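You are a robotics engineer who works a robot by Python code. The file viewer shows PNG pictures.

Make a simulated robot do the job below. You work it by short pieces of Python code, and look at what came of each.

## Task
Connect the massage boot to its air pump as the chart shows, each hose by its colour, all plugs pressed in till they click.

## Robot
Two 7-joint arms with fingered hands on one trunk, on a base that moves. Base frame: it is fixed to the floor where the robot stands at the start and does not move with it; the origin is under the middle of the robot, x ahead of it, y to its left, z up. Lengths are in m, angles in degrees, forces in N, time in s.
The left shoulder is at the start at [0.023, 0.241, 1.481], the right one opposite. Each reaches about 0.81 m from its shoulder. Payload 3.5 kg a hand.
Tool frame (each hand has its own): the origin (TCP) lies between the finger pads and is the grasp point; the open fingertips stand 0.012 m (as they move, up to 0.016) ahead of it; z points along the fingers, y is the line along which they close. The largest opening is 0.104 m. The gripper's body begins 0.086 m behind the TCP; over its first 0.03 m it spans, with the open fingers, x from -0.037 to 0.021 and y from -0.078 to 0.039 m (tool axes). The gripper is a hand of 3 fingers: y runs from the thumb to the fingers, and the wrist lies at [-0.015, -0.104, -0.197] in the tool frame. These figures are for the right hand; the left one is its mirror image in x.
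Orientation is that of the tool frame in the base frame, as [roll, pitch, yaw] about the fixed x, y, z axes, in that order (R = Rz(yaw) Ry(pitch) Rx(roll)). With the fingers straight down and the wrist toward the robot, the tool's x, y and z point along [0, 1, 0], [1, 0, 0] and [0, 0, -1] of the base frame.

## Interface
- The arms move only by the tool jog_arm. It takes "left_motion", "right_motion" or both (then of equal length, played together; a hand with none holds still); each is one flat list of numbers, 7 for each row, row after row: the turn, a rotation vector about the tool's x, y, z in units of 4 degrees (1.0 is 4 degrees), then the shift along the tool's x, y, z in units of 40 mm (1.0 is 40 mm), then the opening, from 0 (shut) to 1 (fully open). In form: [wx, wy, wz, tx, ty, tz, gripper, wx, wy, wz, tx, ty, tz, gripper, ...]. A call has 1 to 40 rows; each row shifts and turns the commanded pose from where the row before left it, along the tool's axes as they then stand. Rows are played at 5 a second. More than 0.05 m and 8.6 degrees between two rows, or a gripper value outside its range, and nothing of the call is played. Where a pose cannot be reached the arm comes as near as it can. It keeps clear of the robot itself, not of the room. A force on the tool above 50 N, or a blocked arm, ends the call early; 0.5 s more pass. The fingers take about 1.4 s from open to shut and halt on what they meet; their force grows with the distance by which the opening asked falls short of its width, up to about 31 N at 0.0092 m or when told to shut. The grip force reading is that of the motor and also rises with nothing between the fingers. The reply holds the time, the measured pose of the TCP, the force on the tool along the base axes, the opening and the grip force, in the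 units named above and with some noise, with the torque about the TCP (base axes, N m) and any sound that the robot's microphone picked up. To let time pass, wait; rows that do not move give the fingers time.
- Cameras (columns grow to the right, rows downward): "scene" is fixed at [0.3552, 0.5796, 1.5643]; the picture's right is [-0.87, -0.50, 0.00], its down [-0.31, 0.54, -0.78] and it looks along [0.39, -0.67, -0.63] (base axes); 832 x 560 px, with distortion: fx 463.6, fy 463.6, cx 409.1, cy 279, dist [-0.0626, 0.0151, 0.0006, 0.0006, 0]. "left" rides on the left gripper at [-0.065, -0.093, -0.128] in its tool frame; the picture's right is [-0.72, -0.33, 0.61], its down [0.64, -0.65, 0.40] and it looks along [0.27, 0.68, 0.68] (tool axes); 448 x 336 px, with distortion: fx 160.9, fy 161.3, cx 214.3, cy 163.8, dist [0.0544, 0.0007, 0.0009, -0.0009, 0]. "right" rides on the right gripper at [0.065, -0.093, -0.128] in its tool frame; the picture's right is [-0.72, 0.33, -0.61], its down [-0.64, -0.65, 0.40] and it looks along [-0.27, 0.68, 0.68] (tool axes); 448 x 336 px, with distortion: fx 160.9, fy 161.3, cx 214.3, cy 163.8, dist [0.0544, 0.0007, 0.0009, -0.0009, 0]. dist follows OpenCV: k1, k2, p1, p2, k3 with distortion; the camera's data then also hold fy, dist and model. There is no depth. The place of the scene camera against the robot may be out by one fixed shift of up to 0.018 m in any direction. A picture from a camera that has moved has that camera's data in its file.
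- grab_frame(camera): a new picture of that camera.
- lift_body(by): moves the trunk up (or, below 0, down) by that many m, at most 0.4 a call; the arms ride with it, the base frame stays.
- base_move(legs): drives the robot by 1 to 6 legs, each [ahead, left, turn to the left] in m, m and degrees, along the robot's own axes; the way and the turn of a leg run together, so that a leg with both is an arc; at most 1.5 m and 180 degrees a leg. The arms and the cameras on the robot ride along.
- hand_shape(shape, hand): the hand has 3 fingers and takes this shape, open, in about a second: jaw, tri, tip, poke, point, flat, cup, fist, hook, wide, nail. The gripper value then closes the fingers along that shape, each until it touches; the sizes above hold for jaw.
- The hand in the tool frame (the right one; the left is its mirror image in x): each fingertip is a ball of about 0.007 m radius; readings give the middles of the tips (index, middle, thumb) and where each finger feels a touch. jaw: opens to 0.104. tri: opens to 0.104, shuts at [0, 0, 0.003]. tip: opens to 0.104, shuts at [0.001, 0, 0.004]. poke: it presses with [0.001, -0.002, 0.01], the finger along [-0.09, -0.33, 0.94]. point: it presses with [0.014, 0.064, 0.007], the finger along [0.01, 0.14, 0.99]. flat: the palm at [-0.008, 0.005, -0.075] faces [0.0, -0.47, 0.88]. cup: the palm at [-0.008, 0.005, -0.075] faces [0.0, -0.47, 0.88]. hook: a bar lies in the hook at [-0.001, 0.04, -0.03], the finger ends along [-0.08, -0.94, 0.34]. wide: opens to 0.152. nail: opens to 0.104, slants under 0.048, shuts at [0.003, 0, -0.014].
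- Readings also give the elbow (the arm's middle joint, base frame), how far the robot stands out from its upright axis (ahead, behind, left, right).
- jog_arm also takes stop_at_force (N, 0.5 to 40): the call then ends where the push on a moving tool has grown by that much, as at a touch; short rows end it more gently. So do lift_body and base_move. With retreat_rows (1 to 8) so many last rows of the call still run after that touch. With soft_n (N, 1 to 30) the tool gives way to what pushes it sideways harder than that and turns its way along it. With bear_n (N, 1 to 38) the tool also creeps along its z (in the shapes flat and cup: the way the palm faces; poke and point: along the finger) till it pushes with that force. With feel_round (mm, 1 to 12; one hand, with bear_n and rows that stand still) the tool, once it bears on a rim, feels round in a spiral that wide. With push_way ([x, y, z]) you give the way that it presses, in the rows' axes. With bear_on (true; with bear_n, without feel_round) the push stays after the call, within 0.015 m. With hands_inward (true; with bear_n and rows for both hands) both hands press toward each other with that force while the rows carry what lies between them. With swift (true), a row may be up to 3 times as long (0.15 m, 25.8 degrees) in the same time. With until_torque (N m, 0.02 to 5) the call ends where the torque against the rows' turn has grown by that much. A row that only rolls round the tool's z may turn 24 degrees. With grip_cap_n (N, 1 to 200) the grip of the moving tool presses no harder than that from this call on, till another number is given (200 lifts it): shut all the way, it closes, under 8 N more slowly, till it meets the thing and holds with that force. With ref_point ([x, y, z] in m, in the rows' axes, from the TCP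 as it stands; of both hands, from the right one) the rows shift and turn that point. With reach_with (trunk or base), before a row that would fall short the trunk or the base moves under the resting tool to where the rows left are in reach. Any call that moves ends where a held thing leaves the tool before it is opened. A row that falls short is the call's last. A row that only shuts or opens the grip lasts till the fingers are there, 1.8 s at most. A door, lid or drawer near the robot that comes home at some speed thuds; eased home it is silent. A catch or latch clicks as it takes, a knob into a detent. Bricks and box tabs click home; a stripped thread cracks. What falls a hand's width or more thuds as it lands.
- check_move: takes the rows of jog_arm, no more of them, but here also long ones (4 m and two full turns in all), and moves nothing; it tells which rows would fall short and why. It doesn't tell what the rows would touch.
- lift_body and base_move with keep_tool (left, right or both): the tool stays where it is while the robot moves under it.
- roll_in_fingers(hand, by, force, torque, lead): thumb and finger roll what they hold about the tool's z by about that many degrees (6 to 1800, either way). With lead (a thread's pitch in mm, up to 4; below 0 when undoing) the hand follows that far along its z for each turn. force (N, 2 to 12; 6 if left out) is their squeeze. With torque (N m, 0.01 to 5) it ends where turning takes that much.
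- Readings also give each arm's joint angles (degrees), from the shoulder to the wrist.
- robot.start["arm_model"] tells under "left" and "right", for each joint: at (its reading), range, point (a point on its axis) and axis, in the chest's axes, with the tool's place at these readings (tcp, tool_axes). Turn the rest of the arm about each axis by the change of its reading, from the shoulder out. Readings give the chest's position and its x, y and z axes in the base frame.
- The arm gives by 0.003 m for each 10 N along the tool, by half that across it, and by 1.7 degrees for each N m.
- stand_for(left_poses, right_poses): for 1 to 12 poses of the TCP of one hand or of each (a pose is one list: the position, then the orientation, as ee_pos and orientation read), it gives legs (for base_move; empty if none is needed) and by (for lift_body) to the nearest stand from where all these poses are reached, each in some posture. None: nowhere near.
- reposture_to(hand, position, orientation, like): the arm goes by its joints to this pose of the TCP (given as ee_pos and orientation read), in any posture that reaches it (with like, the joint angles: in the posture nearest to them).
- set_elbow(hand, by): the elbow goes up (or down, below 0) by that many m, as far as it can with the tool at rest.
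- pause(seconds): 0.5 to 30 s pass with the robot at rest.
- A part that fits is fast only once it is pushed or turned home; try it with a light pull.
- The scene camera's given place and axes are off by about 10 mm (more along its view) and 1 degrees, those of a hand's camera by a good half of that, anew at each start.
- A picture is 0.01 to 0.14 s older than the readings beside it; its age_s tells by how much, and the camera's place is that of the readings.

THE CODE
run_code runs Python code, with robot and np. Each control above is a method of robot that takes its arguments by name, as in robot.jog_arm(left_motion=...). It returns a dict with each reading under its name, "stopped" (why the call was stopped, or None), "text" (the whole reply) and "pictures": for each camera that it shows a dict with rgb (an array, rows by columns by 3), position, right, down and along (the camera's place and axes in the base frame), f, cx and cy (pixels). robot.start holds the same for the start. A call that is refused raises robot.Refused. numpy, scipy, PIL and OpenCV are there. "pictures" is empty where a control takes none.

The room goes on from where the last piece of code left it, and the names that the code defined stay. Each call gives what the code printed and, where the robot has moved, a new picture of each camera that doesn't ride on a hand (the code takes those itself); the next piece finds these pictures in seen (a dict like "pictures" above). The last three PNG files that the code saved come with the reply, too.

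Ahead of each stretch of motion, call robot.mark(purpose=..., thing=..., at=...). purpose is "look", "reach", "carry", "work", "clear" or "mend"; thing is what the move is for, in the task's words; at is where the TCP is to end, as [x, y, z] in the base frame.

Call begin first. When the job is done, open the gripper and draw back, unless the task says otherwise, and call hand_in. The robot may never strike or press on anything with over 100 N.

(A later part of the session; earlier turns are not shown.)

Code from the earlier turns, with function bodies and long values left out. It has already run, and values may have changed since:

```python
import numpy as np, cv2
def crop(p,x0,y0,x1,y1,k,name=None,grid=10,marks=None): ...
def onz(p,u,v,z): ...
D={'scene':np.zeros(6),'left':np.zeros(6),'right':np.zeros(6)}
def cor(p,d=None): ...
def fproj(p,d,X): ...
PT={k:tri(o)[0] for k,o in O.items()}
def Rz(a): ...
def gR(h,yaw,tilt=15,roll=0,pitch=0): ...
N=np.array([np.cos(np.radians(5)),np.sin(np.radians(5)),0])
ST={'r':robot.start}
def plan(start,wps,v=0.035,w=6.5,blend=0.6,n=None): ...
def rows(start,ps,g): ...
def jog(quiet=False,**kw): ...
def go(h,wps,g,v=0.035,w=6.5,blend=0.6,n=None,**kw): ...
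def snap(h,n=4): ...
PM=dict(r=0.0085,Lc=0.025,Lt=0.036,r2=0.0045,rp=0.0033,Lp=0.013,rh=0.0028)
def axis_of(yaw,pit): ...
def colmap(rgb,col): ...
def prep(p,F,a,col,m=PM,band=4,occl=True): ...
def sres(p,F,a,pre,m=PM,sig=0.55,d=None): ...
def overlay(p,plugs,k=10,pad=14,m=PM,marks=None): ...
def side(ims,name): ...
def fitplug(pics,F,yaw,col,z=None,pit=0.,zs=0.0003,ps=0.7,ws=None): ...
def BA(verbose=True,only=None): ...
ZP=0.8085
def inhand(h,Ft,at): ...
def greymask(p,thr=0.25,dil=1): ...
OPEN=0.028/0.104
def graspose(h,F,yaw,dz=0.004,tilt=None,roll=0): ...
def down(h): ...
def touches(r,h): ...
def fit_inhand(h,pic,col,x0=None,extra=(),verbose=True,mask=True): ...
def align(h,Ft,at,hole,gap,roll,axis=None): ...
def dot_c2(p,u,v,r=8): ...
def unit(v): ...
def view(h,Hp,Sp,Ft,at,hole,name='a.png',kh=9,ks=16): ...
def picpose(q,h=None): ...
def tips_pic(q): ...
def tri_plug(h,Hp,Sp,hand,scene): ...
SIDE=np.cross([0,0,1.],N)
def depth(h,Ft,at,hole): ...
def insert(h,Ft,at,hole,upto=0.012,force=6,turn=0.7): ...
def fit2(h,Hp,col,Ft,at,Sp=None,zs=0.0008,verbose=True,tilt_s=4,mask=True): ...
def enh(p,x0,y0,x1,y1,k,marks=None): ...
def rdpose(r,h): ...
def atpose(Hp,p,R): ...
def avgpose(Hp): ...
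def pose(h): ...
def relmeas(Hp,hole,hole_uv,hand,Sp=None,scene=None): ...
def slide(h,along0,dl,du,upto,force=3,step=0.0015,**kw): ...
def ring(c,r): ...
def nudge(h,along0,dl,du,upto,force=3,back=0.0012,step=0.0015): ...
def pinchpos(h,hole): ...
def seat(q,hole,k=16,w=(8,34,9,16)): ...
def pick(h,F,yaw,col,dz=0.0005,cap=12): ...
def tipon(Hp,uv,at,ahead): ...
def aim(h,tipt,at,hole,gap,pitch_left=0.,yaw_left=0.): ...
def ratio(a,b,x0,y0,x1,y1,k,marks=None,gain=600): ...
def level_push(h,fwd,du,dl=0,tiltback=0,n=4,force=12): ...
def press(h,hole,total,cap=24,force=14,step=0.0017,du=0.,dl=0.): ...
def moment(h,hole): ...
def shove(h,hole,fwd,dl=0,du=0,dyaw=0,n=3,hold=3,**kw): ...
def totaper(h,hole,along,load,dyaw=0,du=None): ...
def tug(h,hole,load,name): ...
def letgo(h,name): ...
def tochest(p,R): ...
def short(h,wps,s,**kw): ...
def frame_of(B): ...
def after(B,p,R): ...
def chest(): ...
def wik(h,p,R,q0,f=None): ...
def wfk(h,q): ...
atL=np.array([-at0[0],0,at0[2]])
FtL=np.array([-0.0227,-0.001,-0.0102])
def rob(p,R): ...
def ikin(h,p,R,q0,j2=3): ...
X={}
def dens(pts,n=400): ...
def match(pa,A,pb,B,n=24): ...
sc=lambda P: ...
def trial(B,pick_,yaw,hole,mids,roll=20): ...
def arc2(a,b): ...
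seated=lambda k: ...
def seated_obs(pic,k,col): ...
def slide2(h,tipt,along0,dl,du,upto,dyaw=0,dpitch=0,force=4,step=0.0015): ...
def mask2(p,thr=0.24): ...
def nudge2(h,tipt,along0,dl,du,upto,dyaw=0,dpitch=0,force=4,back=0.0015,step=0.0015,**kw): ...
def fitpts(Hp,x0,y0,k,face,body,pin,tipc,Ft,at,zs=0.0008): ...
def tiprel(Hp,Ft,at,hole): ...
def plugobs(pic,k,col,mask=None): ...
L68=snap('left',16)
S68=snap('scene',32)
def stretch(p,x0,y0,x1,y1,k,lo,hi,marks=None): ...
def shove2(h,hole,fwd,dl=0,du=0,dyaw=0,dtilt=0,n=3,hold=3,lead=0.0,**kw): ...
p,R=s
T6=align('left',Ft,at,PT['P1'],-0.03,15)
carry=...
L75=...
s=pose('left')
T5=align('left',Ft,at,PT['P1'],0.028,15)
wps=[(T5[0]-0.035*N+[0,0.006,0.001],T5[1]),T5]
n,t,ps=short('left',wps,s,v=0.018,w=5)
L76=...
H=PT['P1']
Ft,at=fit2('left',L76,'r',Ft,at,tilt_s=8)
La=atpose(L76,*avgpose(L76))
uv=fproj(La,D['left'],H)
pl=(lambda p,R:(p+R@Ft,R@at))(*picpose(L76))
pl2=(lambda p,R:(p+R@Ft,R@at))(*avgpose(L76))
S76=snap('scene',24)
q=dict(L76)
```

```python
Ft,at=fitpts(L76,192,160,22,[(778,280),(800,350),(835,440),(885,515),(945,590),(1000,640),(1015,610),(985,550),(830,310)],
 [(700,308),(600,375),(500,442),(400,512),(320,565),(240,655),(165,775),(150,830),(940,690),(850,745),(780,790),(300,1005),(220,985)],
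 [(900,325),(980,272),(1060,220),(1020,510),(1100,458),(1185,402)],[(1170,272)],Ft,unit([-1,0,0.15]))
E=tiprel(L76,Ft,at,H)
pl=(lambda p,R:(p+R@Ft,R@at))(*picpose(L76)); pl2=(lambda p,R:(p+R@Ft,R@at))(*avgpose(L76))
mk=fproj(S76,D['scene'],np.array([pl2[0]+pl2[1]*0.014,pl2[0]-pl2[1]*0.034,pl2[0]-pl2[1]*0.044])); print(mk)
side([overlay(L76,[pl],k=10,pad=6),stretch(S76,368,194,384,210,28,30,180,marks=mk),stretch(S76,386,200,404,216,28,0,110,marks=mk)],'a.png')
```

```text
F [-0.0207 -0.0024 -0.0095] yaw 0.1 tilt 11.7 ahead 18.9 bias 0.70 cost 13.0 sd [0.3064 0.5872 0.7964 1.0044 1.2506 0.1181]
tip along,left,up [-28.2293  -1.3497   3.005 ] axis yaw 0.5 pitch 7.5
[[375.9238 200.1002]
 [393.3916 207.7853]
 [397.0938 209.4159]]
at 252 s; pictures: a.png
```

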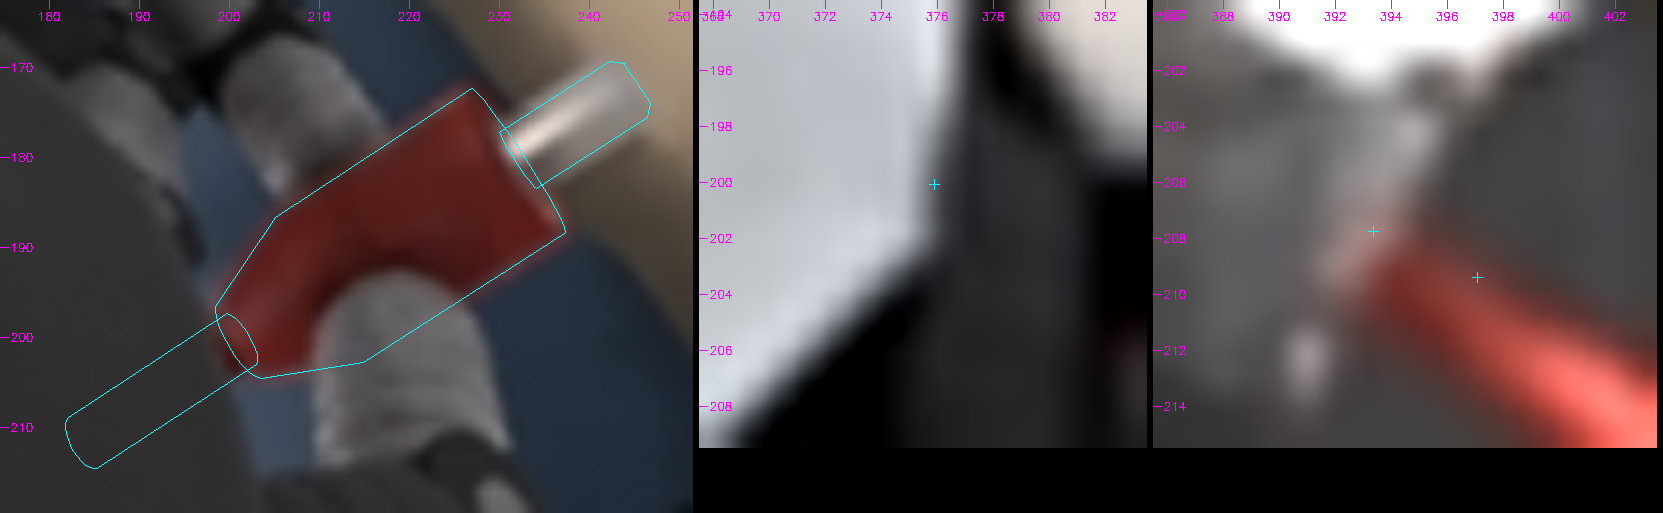

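```python
tipt=Ft+at*PM['Lp']
g=aim('left',tipt,at,H,0.009,pitch_left=2.5,yaw_left=-1)
r=go('left',[g],0.0,v=0.007,w=2.5)
L77=snap('left',16); S77=snap('scene',16); E=tiprel(L77,Ft,at,H)
q=dict(L77); q['rgb']=255*(np.clip(L77['rgb'],0,255)/200)**0.7
pl=(lambda p,R:(p+R@Ft,R@at))(*picpose(L77)); pl2=(lambda p,R:(p+R@Ft,R@at))(*avgpose(L77))
La=atpose(L77,*avgpose(L77))
side([overlay(q,[pl],k=9,pad=12,marks=fproj(La,D['left'],H[None])),overlay(S77,[pl2],k=14,pad=10)],'a.png')
crop(q,192,152,262,208,20,name='b.png',grid=5);
```

```text
plug now: yaw 0.5 pitch 7.5
t 253.2 stopped None
left [0.8852, -0.1996, 0.9946] [-164.1, 14.1, -173.1] F [-0.3, -0.7, 0.2] T [-0.03, -0.02, -0.03] w 0.0106 14.2 q [27.4, 34.3, -5.2, 92.5, 9.7, -110.6, 113.0] tips [[-0.003, 0.0117, -0.0131], [0.0079, -0.0022, -0.0582], [-0.0018, -0.0149, -0.015]]
  > left_touch: [[-0.0026, 0.0083, -0.012], -, [-0.002, -0.0096, -0.0133]]
  > left joints allow a turn about the tool's z of: [110.0, -60.0]
tip along,left,up [-9.9814 -0.1879  0.4522] axis yaw 3.8 pitch 2.8
Traceback (most recent call last):
  File "code163", line 8, in <module>
    side([overlay(q,[pl],k=9,pad=12,marks=fproj(La,D['left'],H[None])),overlay(S77,[pl2],k=14,pad=10)],'a.png')
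          ~~~~~~~^^^^^^^^^^^^^^^^^^^^^^^^^^^^^^^^^^^^^^^^^^^^^^^^^^^^^
  File "code15", line 37, in overlay
    c=crop(p,x0,y0,x1,y1,k,marks=marks)
  File "code2", line 23, in crop
    X=int((m[0]-x0+0.5)*k);Y=int((m[1]-y0+0.5)*k)
           ~^^^
IndexError: invalid index to scalar variable.
at 253 s; pictures: scene
```

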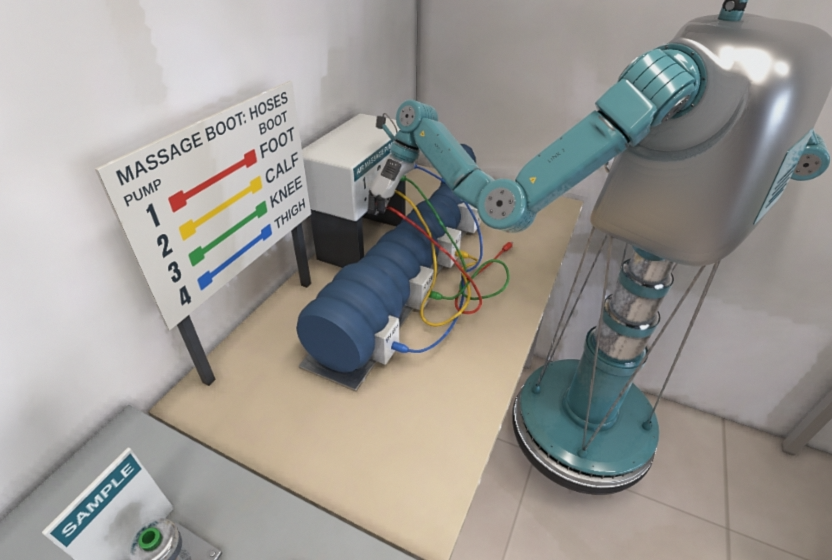

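```python
mk=np.atleast_2d(fproj(La,D['left'],H)); print(mk)
side([overlay(q,[pl],k=9,pad=12,marks=mk),overlay(S77,[pl2],k=14,pad=10)],'a.png')
crop(q,192,152,262,208,20,name='b.png',grid=5);
```

```text
[[254.748  165.5393]]
at 253 s; pictures: a.png, b.png
```

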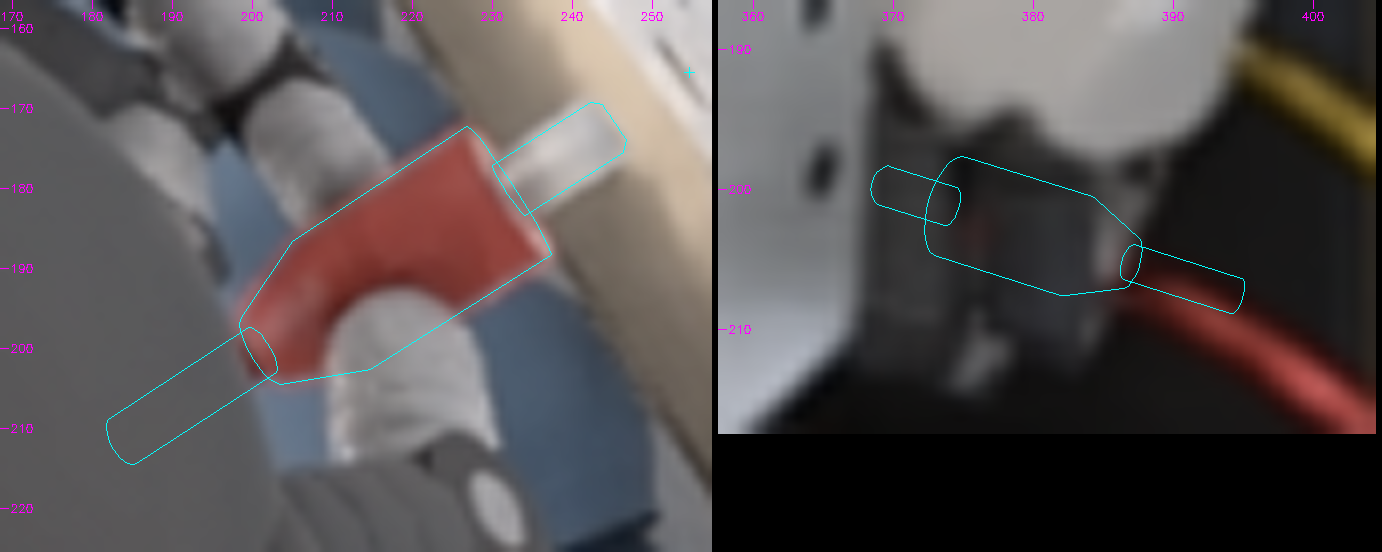

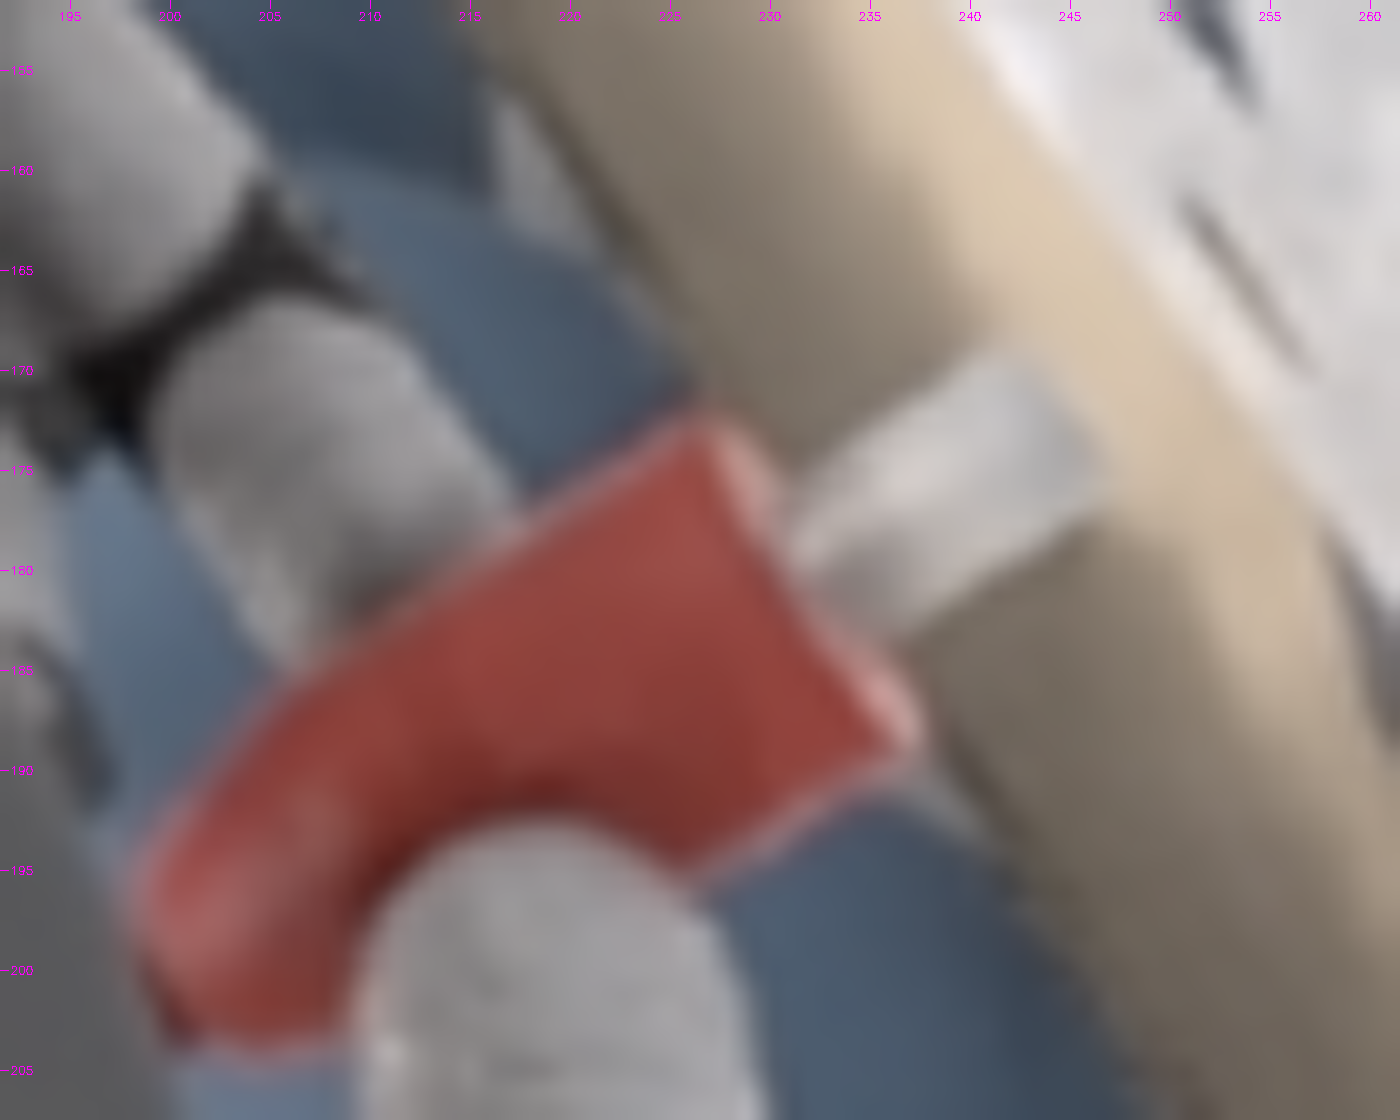

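```python
robot.mark(purpose='work',thing='red plug into pump socket 1',at=[float(v) for v in pose('left')[0]+N*0.023])
r=slide2('left',tipt,-0.0094,0.0005,-0.0001,0.007,force=4)
print(pinchpos('left',H)); moment('left',H)
L78=snap('left',8); S78=snap('scene',12); E=tiprel(L78,Ft,at,H)
q=dict(L78); q['rgb']=255*(np.clip(L78['rgb'],0,255)/200)**0.7
pl=(lambda p,R:(p+R@Ft,R@at))(*picpose(L78))
side([overlay(q,[pl],k=10,pad=8),overlay(S78,[pl],k=16,pad=10)],'a.png')
```

```text
t 255.7 stopped stopped in row 9 (left hand): the force on the tool changed by as much as was asked; the commanded pose now lies on the row's line, as far along as the tool got
left [0.8978, -0.1972, 0.9935] [-164.2, 14.2, -173.1] F [0.1, -0.2, 1.4] T [-0.03, -0.04, -0.02] w 0.0105 14.3 q [29.8, 33.9, -5.9, 88.6, 9.2, -108.7, 112.0] tips [[-0.003, 0.0117, -0.0131], [0.0079, -0.0022, -0.0582], [-0.0018, -0.0149, -0.015]]
  > left_touch: [[-0.0017, 0.0064, -0.0124], -, [-0.0018, -0.0093, -0.014]]
  > left joints allow a turn about the tool's z of: [110.0, -90.0]
  > stopped in row 9 (left hand): the force on the tool changed by as much as was asked; the commanded pose now lies on the row's line, as far along as the tool got
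tip now about: depth 3.9 mm, moved left 1.3 up -1.0
[-29.4439   2.7952  -1.6438]
push -0.1 side -0.2 up 1.4 | moment about pin: pitch 0.007 yaw -0.013
tip along,left,up [ 3.322   1.1118 -0.553 ] axis yaw 3.8 pitch 2.8
at 256 s; pictures: scene, a.png
```

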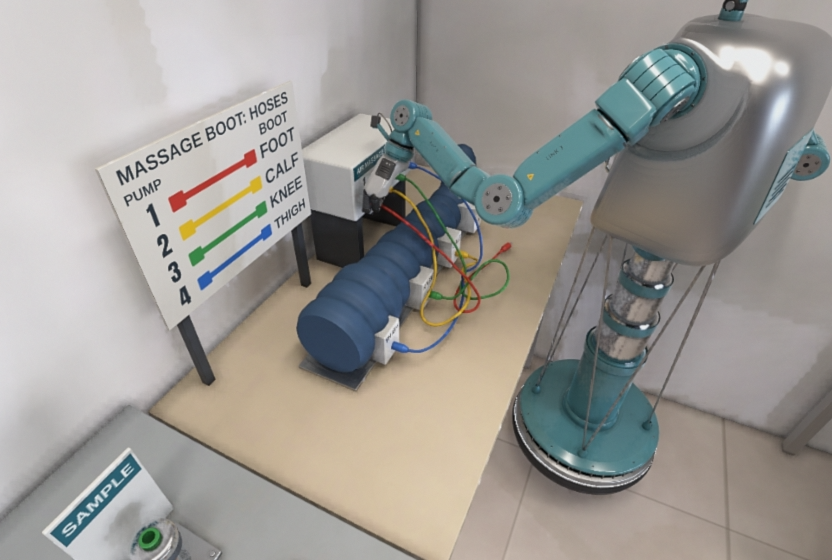

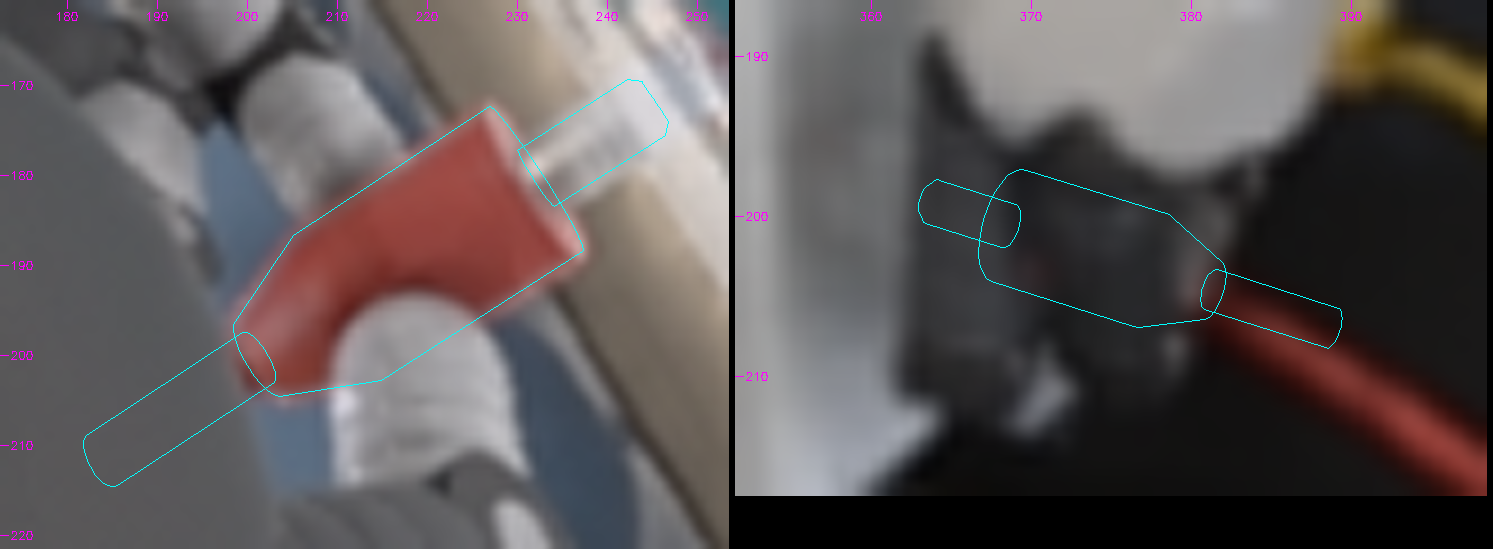

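```python
r=shove2('left',H,0.012,dl=-0.0024,du=0.0028,dyaw=1,n=6,hold=2,grip_cap_n=23,stop_at_force=17)
F,M=moment('left',H); pp=pinchpos('left',H)
if not r.get('heard') and abs(F@SIDE)<4 and abs(F[2])<4 and abs(pp[1])<2.5 and abs(pp[2])<2.5:
    r=shove2('left',H,0.011,dl=float(np.clip(F@SIDE*0.0003,-0.001,0.001)),du=0.0005+float(np.clip(F[2]*0.0005,-0.0015,0.0015)),dyaw=1.5,n=6,hold=2,grip_cap_n=30,stop_at_force=14)
print(r.get('heard'))
S79=snap('scene',12)
side([seat(S79,H,k=14,w=(10,34,10,18)),crop(S79,350,130,570,370,3,grid=20)],'a.png')
```

```text
t 257.4 stopped None
left [0.9049, -0.1986, 0.9965] [-164.0, 13.8, -171.8] F [-11.9, 2.2, -0.4] T [-0.04, -0.11, 0.12] w 0.0099 23.3 q [32.3, 33.1, -6.7, 85.6, 8.3, -108.9, 112.3] tips [[-0.003, 0.0117, -0.0131], [0.0079, -0.0022, -0.0582], [-0.001, -0.0143, -0.0142]]
  > left_mean force: [-11.76, 1.18, -0.52]
  > left_touch: [[-0.0018, 0.0078, -0.0115], -, [-0.0009, -0.0096, -0.0143]]
  > right_mean force: [-0.04, -0.06, -0.53]
  > left joints allow a turn about the tool's z of: [110.0, -80.0]
pinch [-22.4265   0.9857   0.5932]
push 11.6 side 2.2 up -0.5 | moment about pin: pitch 0.032 yaw 0.048
push 11.6 side 2.2 up -0.5 | moment about pin: pitch 0.032 yaw 0.048
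t 259.2 stopped None
left [0.9127, -0.1977, 0.9973] [-164.5, 13.8, -170.8] F [-20.9, -4.4, 1.3] T [0.02, -0.2, 0.13] w 0.0098 30.1 q [34.6, 32.5, -7.5, 82.2, 7.4, -108.3, 112.4] tips [[-0.003, 0.0117, -0.0131], [0.0079, -0.0022, -0.0582], [0.0001, -0.0143, -0.0167]]
  > left_mean force: [-21.42, -3.83, 1.28]
  > left_touch: [[-0.0022, 0.0086, -0.0107], -, [0.0008, -0.009, -0.0124]]
  > right_mean force: [-0.16, 0.34, -0.02]
  > left joints allow a turn about the tool's z of: [110.0, -70.0]
  > heard: snap
pinch [-15.97     0.7123   2.7995]
push 21.7 side -1.9 up 1.3 | moment about pin: pitch 0.078 yaw 0.124
snap
at 259 s; pictures: scene, a.png
```

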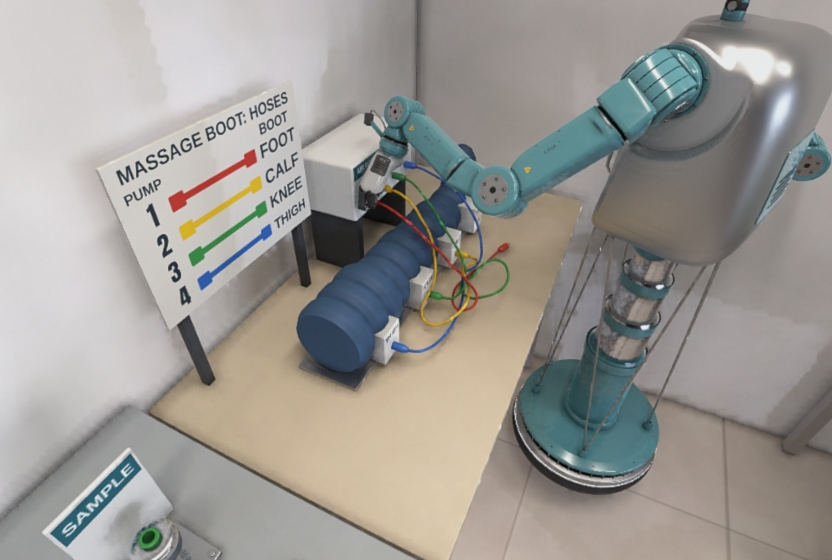

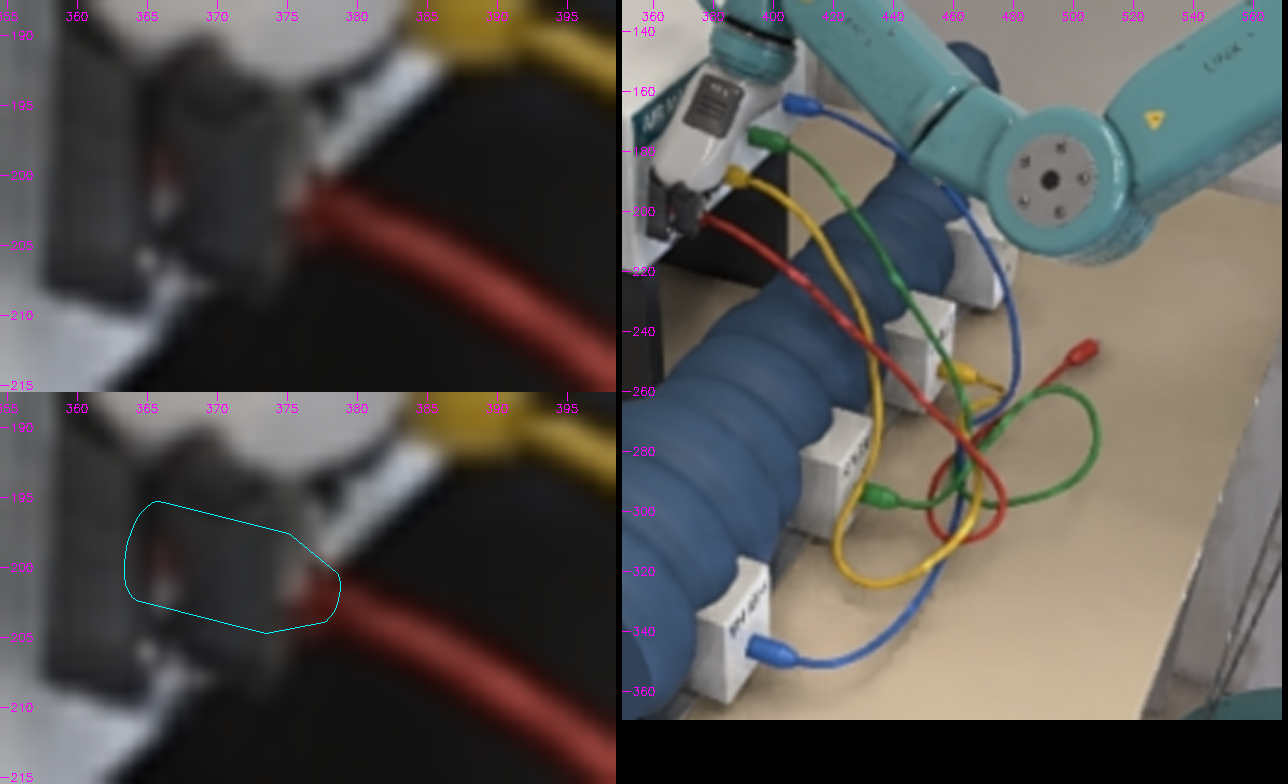

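```python
tug('left',H,19.5,'red plug in pump socket 1')
S80=snap('scene',16)
f=onz(cor(S80),507.5,244.3,ZP); t=onz(cor(S80),499,250.5,ZP); yaw=np.degrees(np.arctan2(*(f-t)[[1,0]])); print(f,t,yaw)
X['r1']=fitplug([S80],(f+t)/2+0.014*axis_of(yaw,0),yaw,'r',z=ZP); print(X['r1'])
side([overlay(S80,[(X['r1'][:3],axis_of(*X['r1'][3:]))],k=14,pad=10),crop(S80,410,225,530,345,7,grid=10)],'a.png')
bS=[(417,166.5),(432,171.5),(447,181),(460,193),(471,208),(480,226),(485.5,243),(486.5,256),(484,265),(478,270)]
crop(S68,400,150,520,290,6,name='b.png',grid=10); crop(L68,110,220,290,310,7,name='c.png',grid=10);
```

```text
pull 5.1 N pinch [-17.6016   0.5002   2.1405] width 0.0087 None None
[ 0.6526 -0.4757  0.8085] [ 0.6619 -0.4357  0.8085] -103.03406366537726
[   0.6555   -0.468     0.8085 -102.633    -0.0099]
at 260 s; pictures: scene, a.png, b.png, c.png
```

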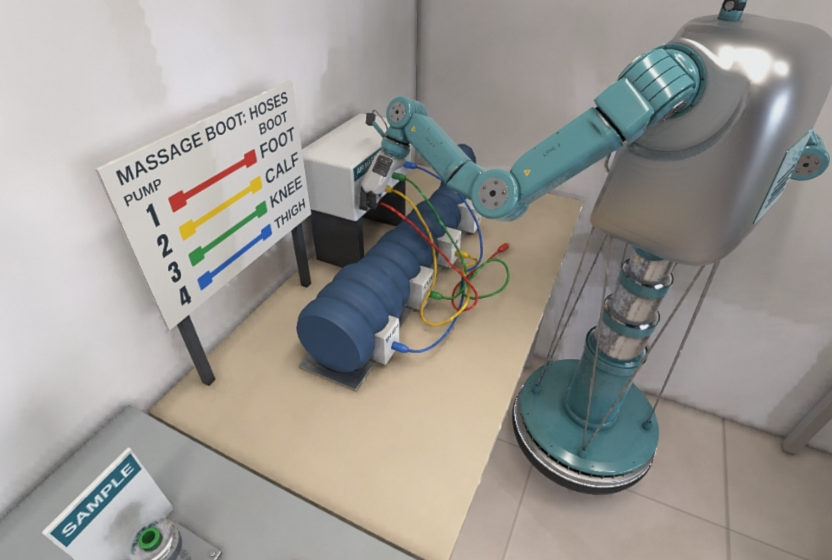

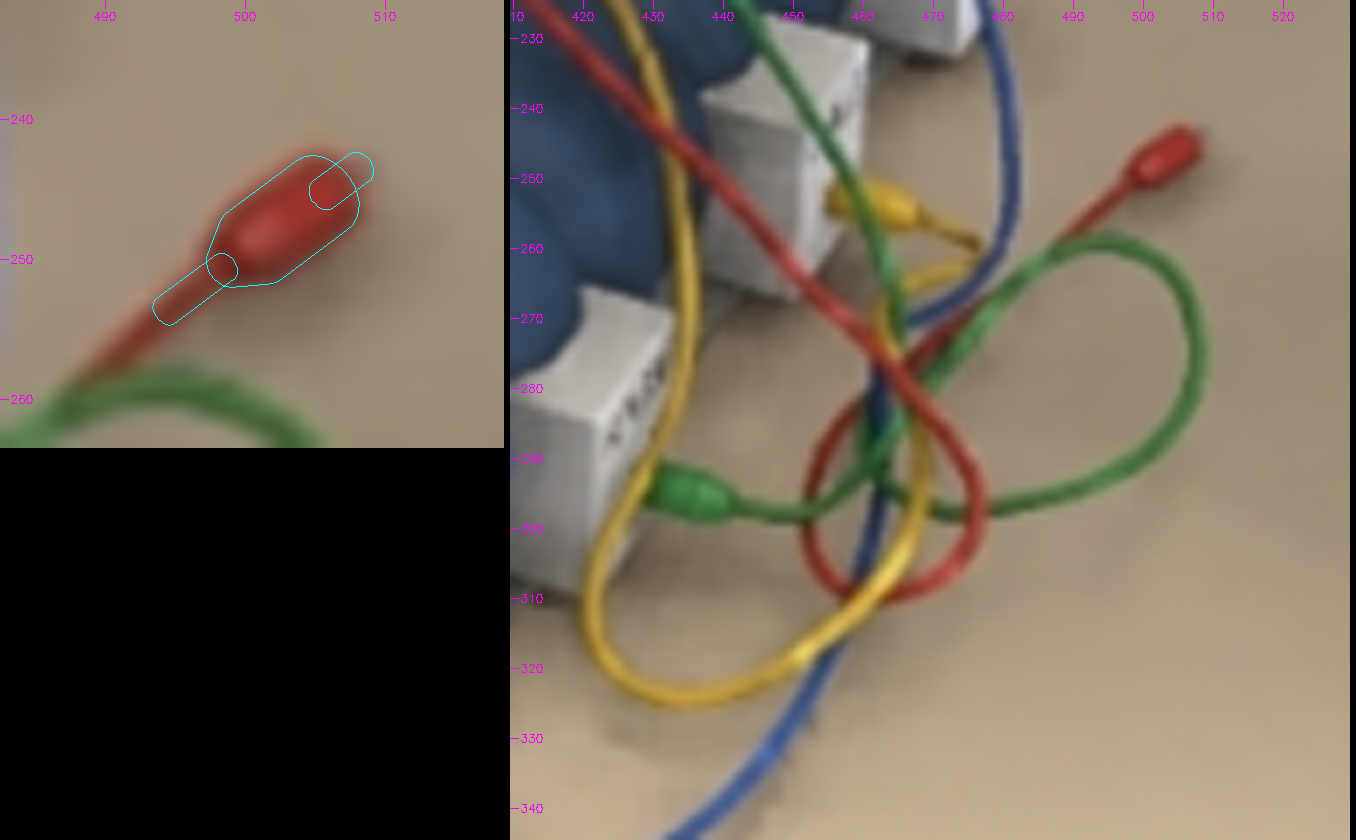

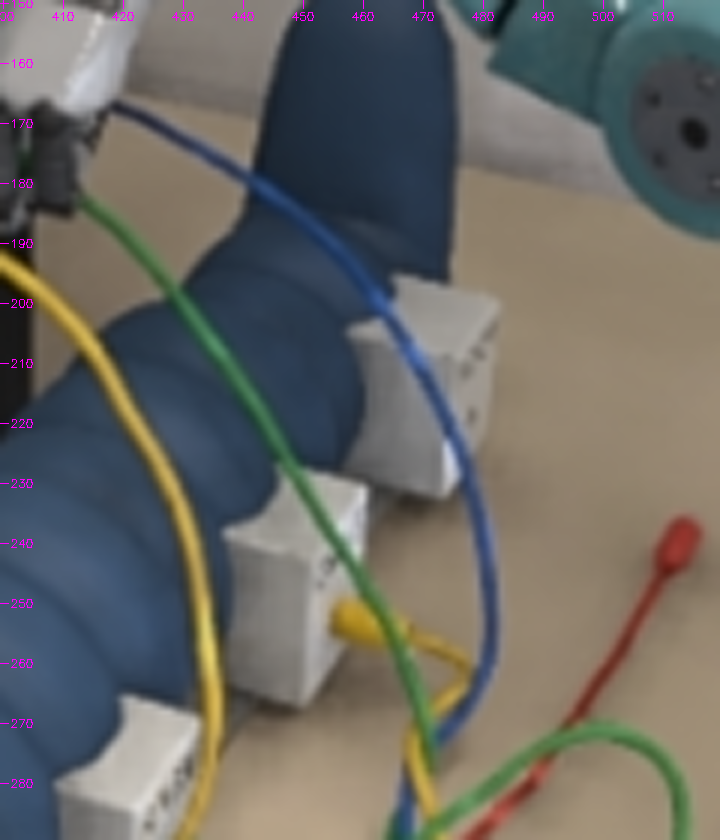

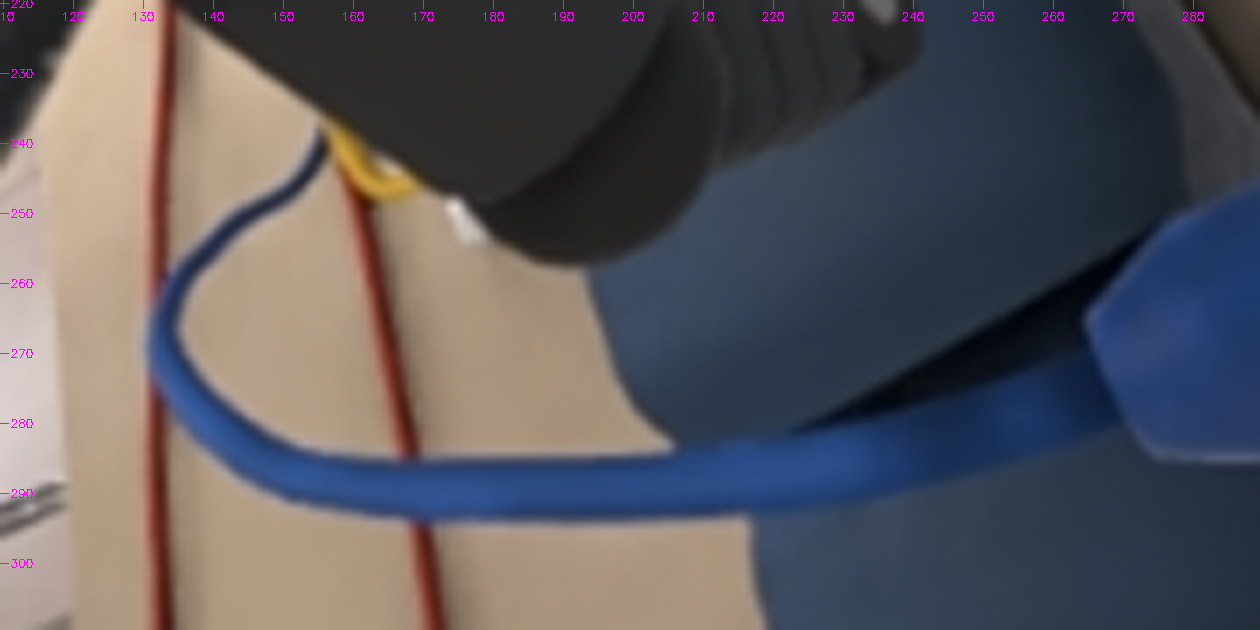

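```python
bS=[(400+x/6-0.5,150+y/6-0.5) for x,y in [(120,108),(200,150),(280,198),(350,262),(410,350),(455,440),(480,530),(490,620),(478,680),(445,730)]]
bL=[(110+x/7-0.5,220+y/7-0.5) for x,y in [(1090,385),(900,450),(700,480),(500,488),(350,484),(250,450),(185,395),(162,335),(185,275),(240,222),(300,180),(325,130)]]
B3=match(S68,bS,L68,bL,12); print(np.round(B3,3))
TILT=13
s=pose('left'); p,R=s
Fr=X['r1'][:3]; g1_=graspose('left',Fr,-102,dz=0.001); hov=(g1_[0]+[0,0,0.033],g1_[1])
for name,wps in {'A':[(p+[0,0,0.03]-0.016*N,R),(np.array([0.78,-0.25,1.03]),gR('left',-10,22,16)),(np.array([0.66,-0.40,0.97]),gR('left',-55,18,12)),(np.array([0.635,-0.47,0.89]),gR('left',-92,13,3)),hov]}.items():
    ps=plan(s,wps,v=0.04,w=7); print(name,short('left',wps,s,v=0.04,w=7)[:2],len(ps))
    for roll in (15,22):
        T5=align('left',FtL,atL,PT['FOOT'],0.03,roll); T6=align('left',FtL,atL,PT['FOOT'],-0.028,roll)
        ps3=plan(g1_,[(g1_[0]+[0,-0.03,0.02],g1_[1]),(np.array([0.665,-0.54,0.835]),gR('left',-65,13,8)),T5,T6],n=38-len(ps))
        print(roll,robot.check_move(left_motion=rows(s,ps+[g1_]+ps3+[(T6[0],Rz(5)@T6[1])],0.2))['text'].split('\n')[0][:250])
```

```text
[[ 0.901 -0.407  1.007  0.069]
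 [ 0.867 -0.404  1.001  0.049]
 [ 0.832 -0.397  0.997  0.022]
 [ 0.799 -0.389  0.99   0.019]
 [ 0.768 -0.375  0.981  0.118]
 [ 0.743 -0.365  0.965  0.006]
 [ 0.72  -0.354  0.948  0.034]
 [ 0.701 -0.343  0.928  0.165]
 [ 0.685 -0.333  0.905  0.051]
 [ 0.673 -0.324  0.878  0.042]
 [ 0.669 -0.311  0.851  0.147]
 [ 0.668 -0.296  0.835 17.872]]
A (0, 'every row is in reach') 20
15 every row is in reach
22 every row is in reach
at 260 s; pictures: scene
```

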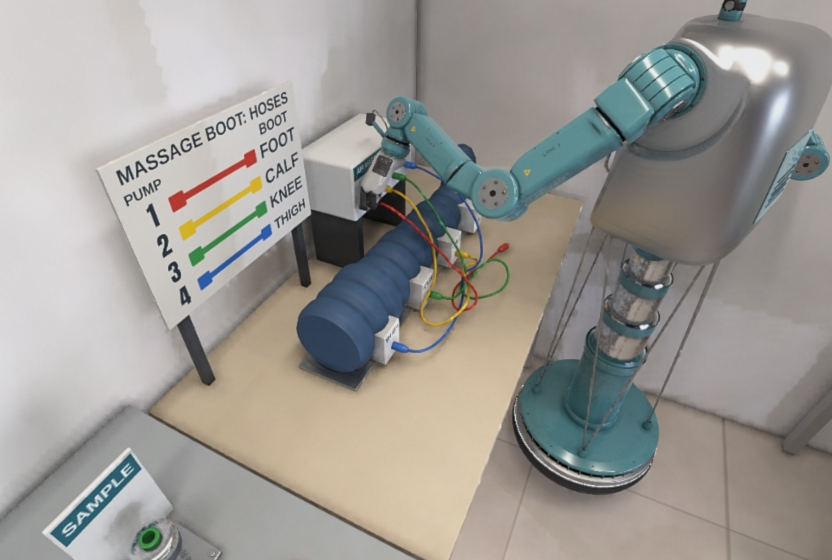

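```python
wps=[(p+[0,0,0.03]-0.016*N,R),(np.array([0.775,-0.235,1.03]),gR('left',-10,22,16)),(np.array([0.655,-0.385,0.975]),gR('left',-55,18,14)),(np.array([0.635,-0.465,0.89]),gR('left',-92,13,3)),hov]
n,t,ps=short('left',wps,s,v=0.04,w=7); print(n,t,len(ps))
if n==0:
    letgo('left','red plug in pump socket 1')
    s=pose('left'); ps=plan(s,wps,v=0.04,w=7,blend=0.5)
    robot.mark(purpose='reach',thing='other red plug',at=[float(v) for v in g1_[0]])
    r=jog(left_motion=rows(s,ps,OPEN),grip_cap_n=12)
    L81=snap('left',8); S81=snap('scene',8); greymask(L81,0.24,1)
    a=fitplug([L81],Fr,-102,'r',z=ZP); print(a)
    side([overlay(L81,[(a[:3],axis_of(*a[3:]))],k=10,pad=12),seat(S81,PT['P1'],k=12),crop(S81,350,140,570,370,3,grid=20)],'a.png')
```

```text
0 every row is in reach 20
t 266.3 stopped None
left [0.6603, -0.4493, 0.8297] [-180.0, 12.9, 78.1] F [-1.1, 0.4, -0.2] T [0.03, 0.02, -0.01] w 0.0286 0.1 q [11.9, 45.1, -62.3, 114.1, -7.4, -56.2, 86.3] tips [[-0.0019, 0.0209, -0.0134], [0.0073, -0.0039, -0.0472], [-0.0013, -0.0217, -0.0148]]
  > left joints allow a turn about the tool's z of: [330.0, -90.0]
[   0.6542   -0.4711    0.8086 -104.6459   -0.0563]
at 266 s; pictures: scene, a.png
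```

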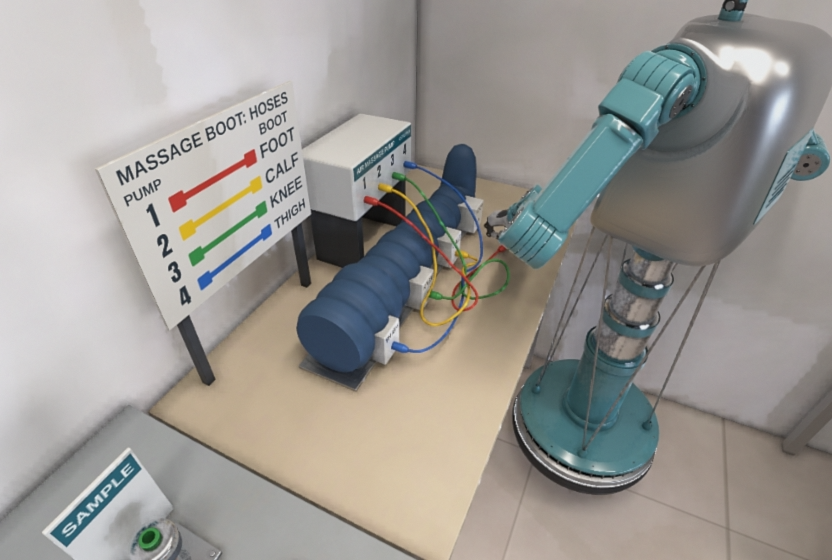

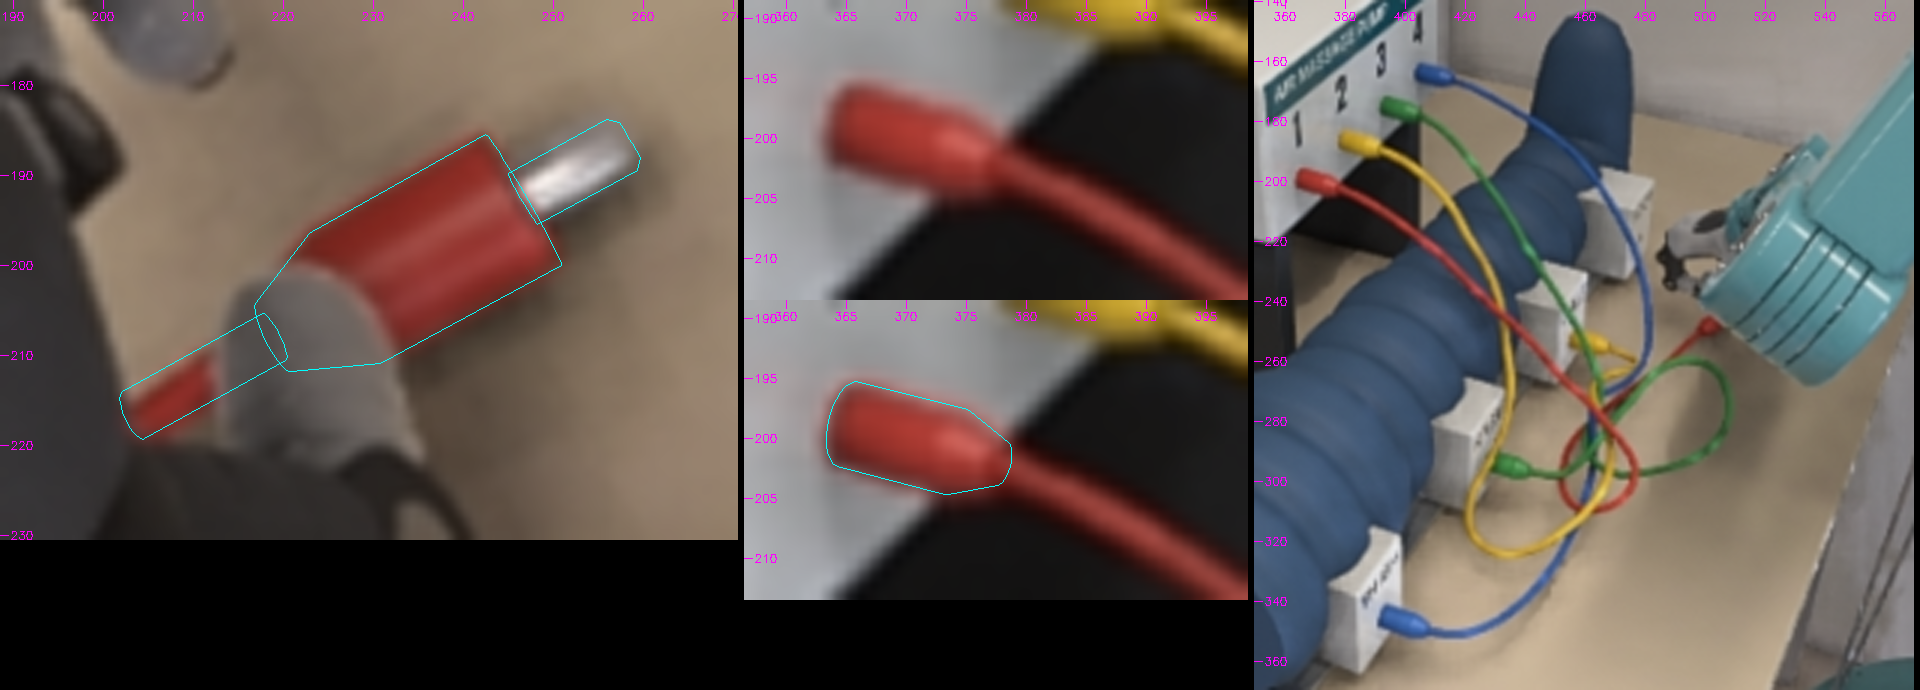

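```python
Fr=np.array([0.6543,-0.4707,ZP])
Ft,at,L82=pick('left',Fr,-104,'r',dz=0.001)
s=pose('left'); p,R=s
T5=align('left',Ft,at,PT['FOOT'],0.03,20)
wps=[(p+[-0.002,-0.015,0.016],R),(np.array([0.660,-0.545,0.822]),gR('left',-85,13,5))]
n,t,ps=short('left',wps+[(np.array([0.678,-0.535,0.826]),gR('left',-40,13,12)),T5],s,v=0.02,w=6); print(n,t,len(ps))
w=ST['r']['left_grip_width']
if n==0 and 0.009<w<0.014:
    robot.mark(purpose='carry',thing='red plug to the boot socket FOOT',at=[float(v) for v in T5[0]])
    r=go('left',wps,0.0,v=0.012,w=4,grip_cap_n=15)
    L83=snap('left',6); S83=snap('scene',6)
    side([crop(L83,40,20,400,336,2,grid=40),crop(S83,350,150,570,370,4,grid=20)],'b.png')
```

```text
t 269.6 stopped None
left [0.6584, -0.4555, 0.7962] [179.9, 13.1, 75.8] F [-0.4, 0.4, 0.5] T [0.01, -0.01, -0.01] w 0.0107 11.9 q [11.2, 42.1, -63.1, 106.6, -9.8, -49.9, 85.8] tips [[-0.0035, 0.0118, -0.0139], [0.0072, -0.0027, -0.056], [-0.0029, -0.0149, -0.0151]]
  > left_mean force: [-0.06, 0.14, 0.26]
  > left_touch: [[-0.0031, 0.0077, -0.0123], -, [-0.003, -0.0108, -0.0134]]
  > right_mean force: [-0.08, 0.4, -0.03]
  > left joints allow a turn about the tool's z of: [330.0, -120.0]
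ball centres [[ 0.6693 -0.4592  0.8108]
 [ 0.6436 -0.4518  0.8118]]
F [-0.0191 -0.0038 -0.01  ] yaw -2.0 tilt 13.0 ahead of pinch 16.7
0 every row is in reach 23
t 272.1 stopped None
left [0.6603, -0.5437, 0.8218] [-174.7, 13.2, 96.4] F [0.7, 1.3, -0.7] T [0.01, 0.02, 0.01] w 0.0106 15.2 q [14.4, 21.2, -59.6, 102.2, -10.5, -75.1, 91.4] tips [[-0.0054, 0.0128, -0.0129], [0.0082, -0.0019, -0.0596], [-0.0044, -0.0146, -0.0149]]
  > left_touch: [[-0.0061, 0.0072, -0.0114], -, [-0.0049, -0.0097, -0.0127]]
  > left joints allow a turn about the tool's z of: [360.0, -60.0]
at 272 s; pictures: scene, a.png, b.png
```

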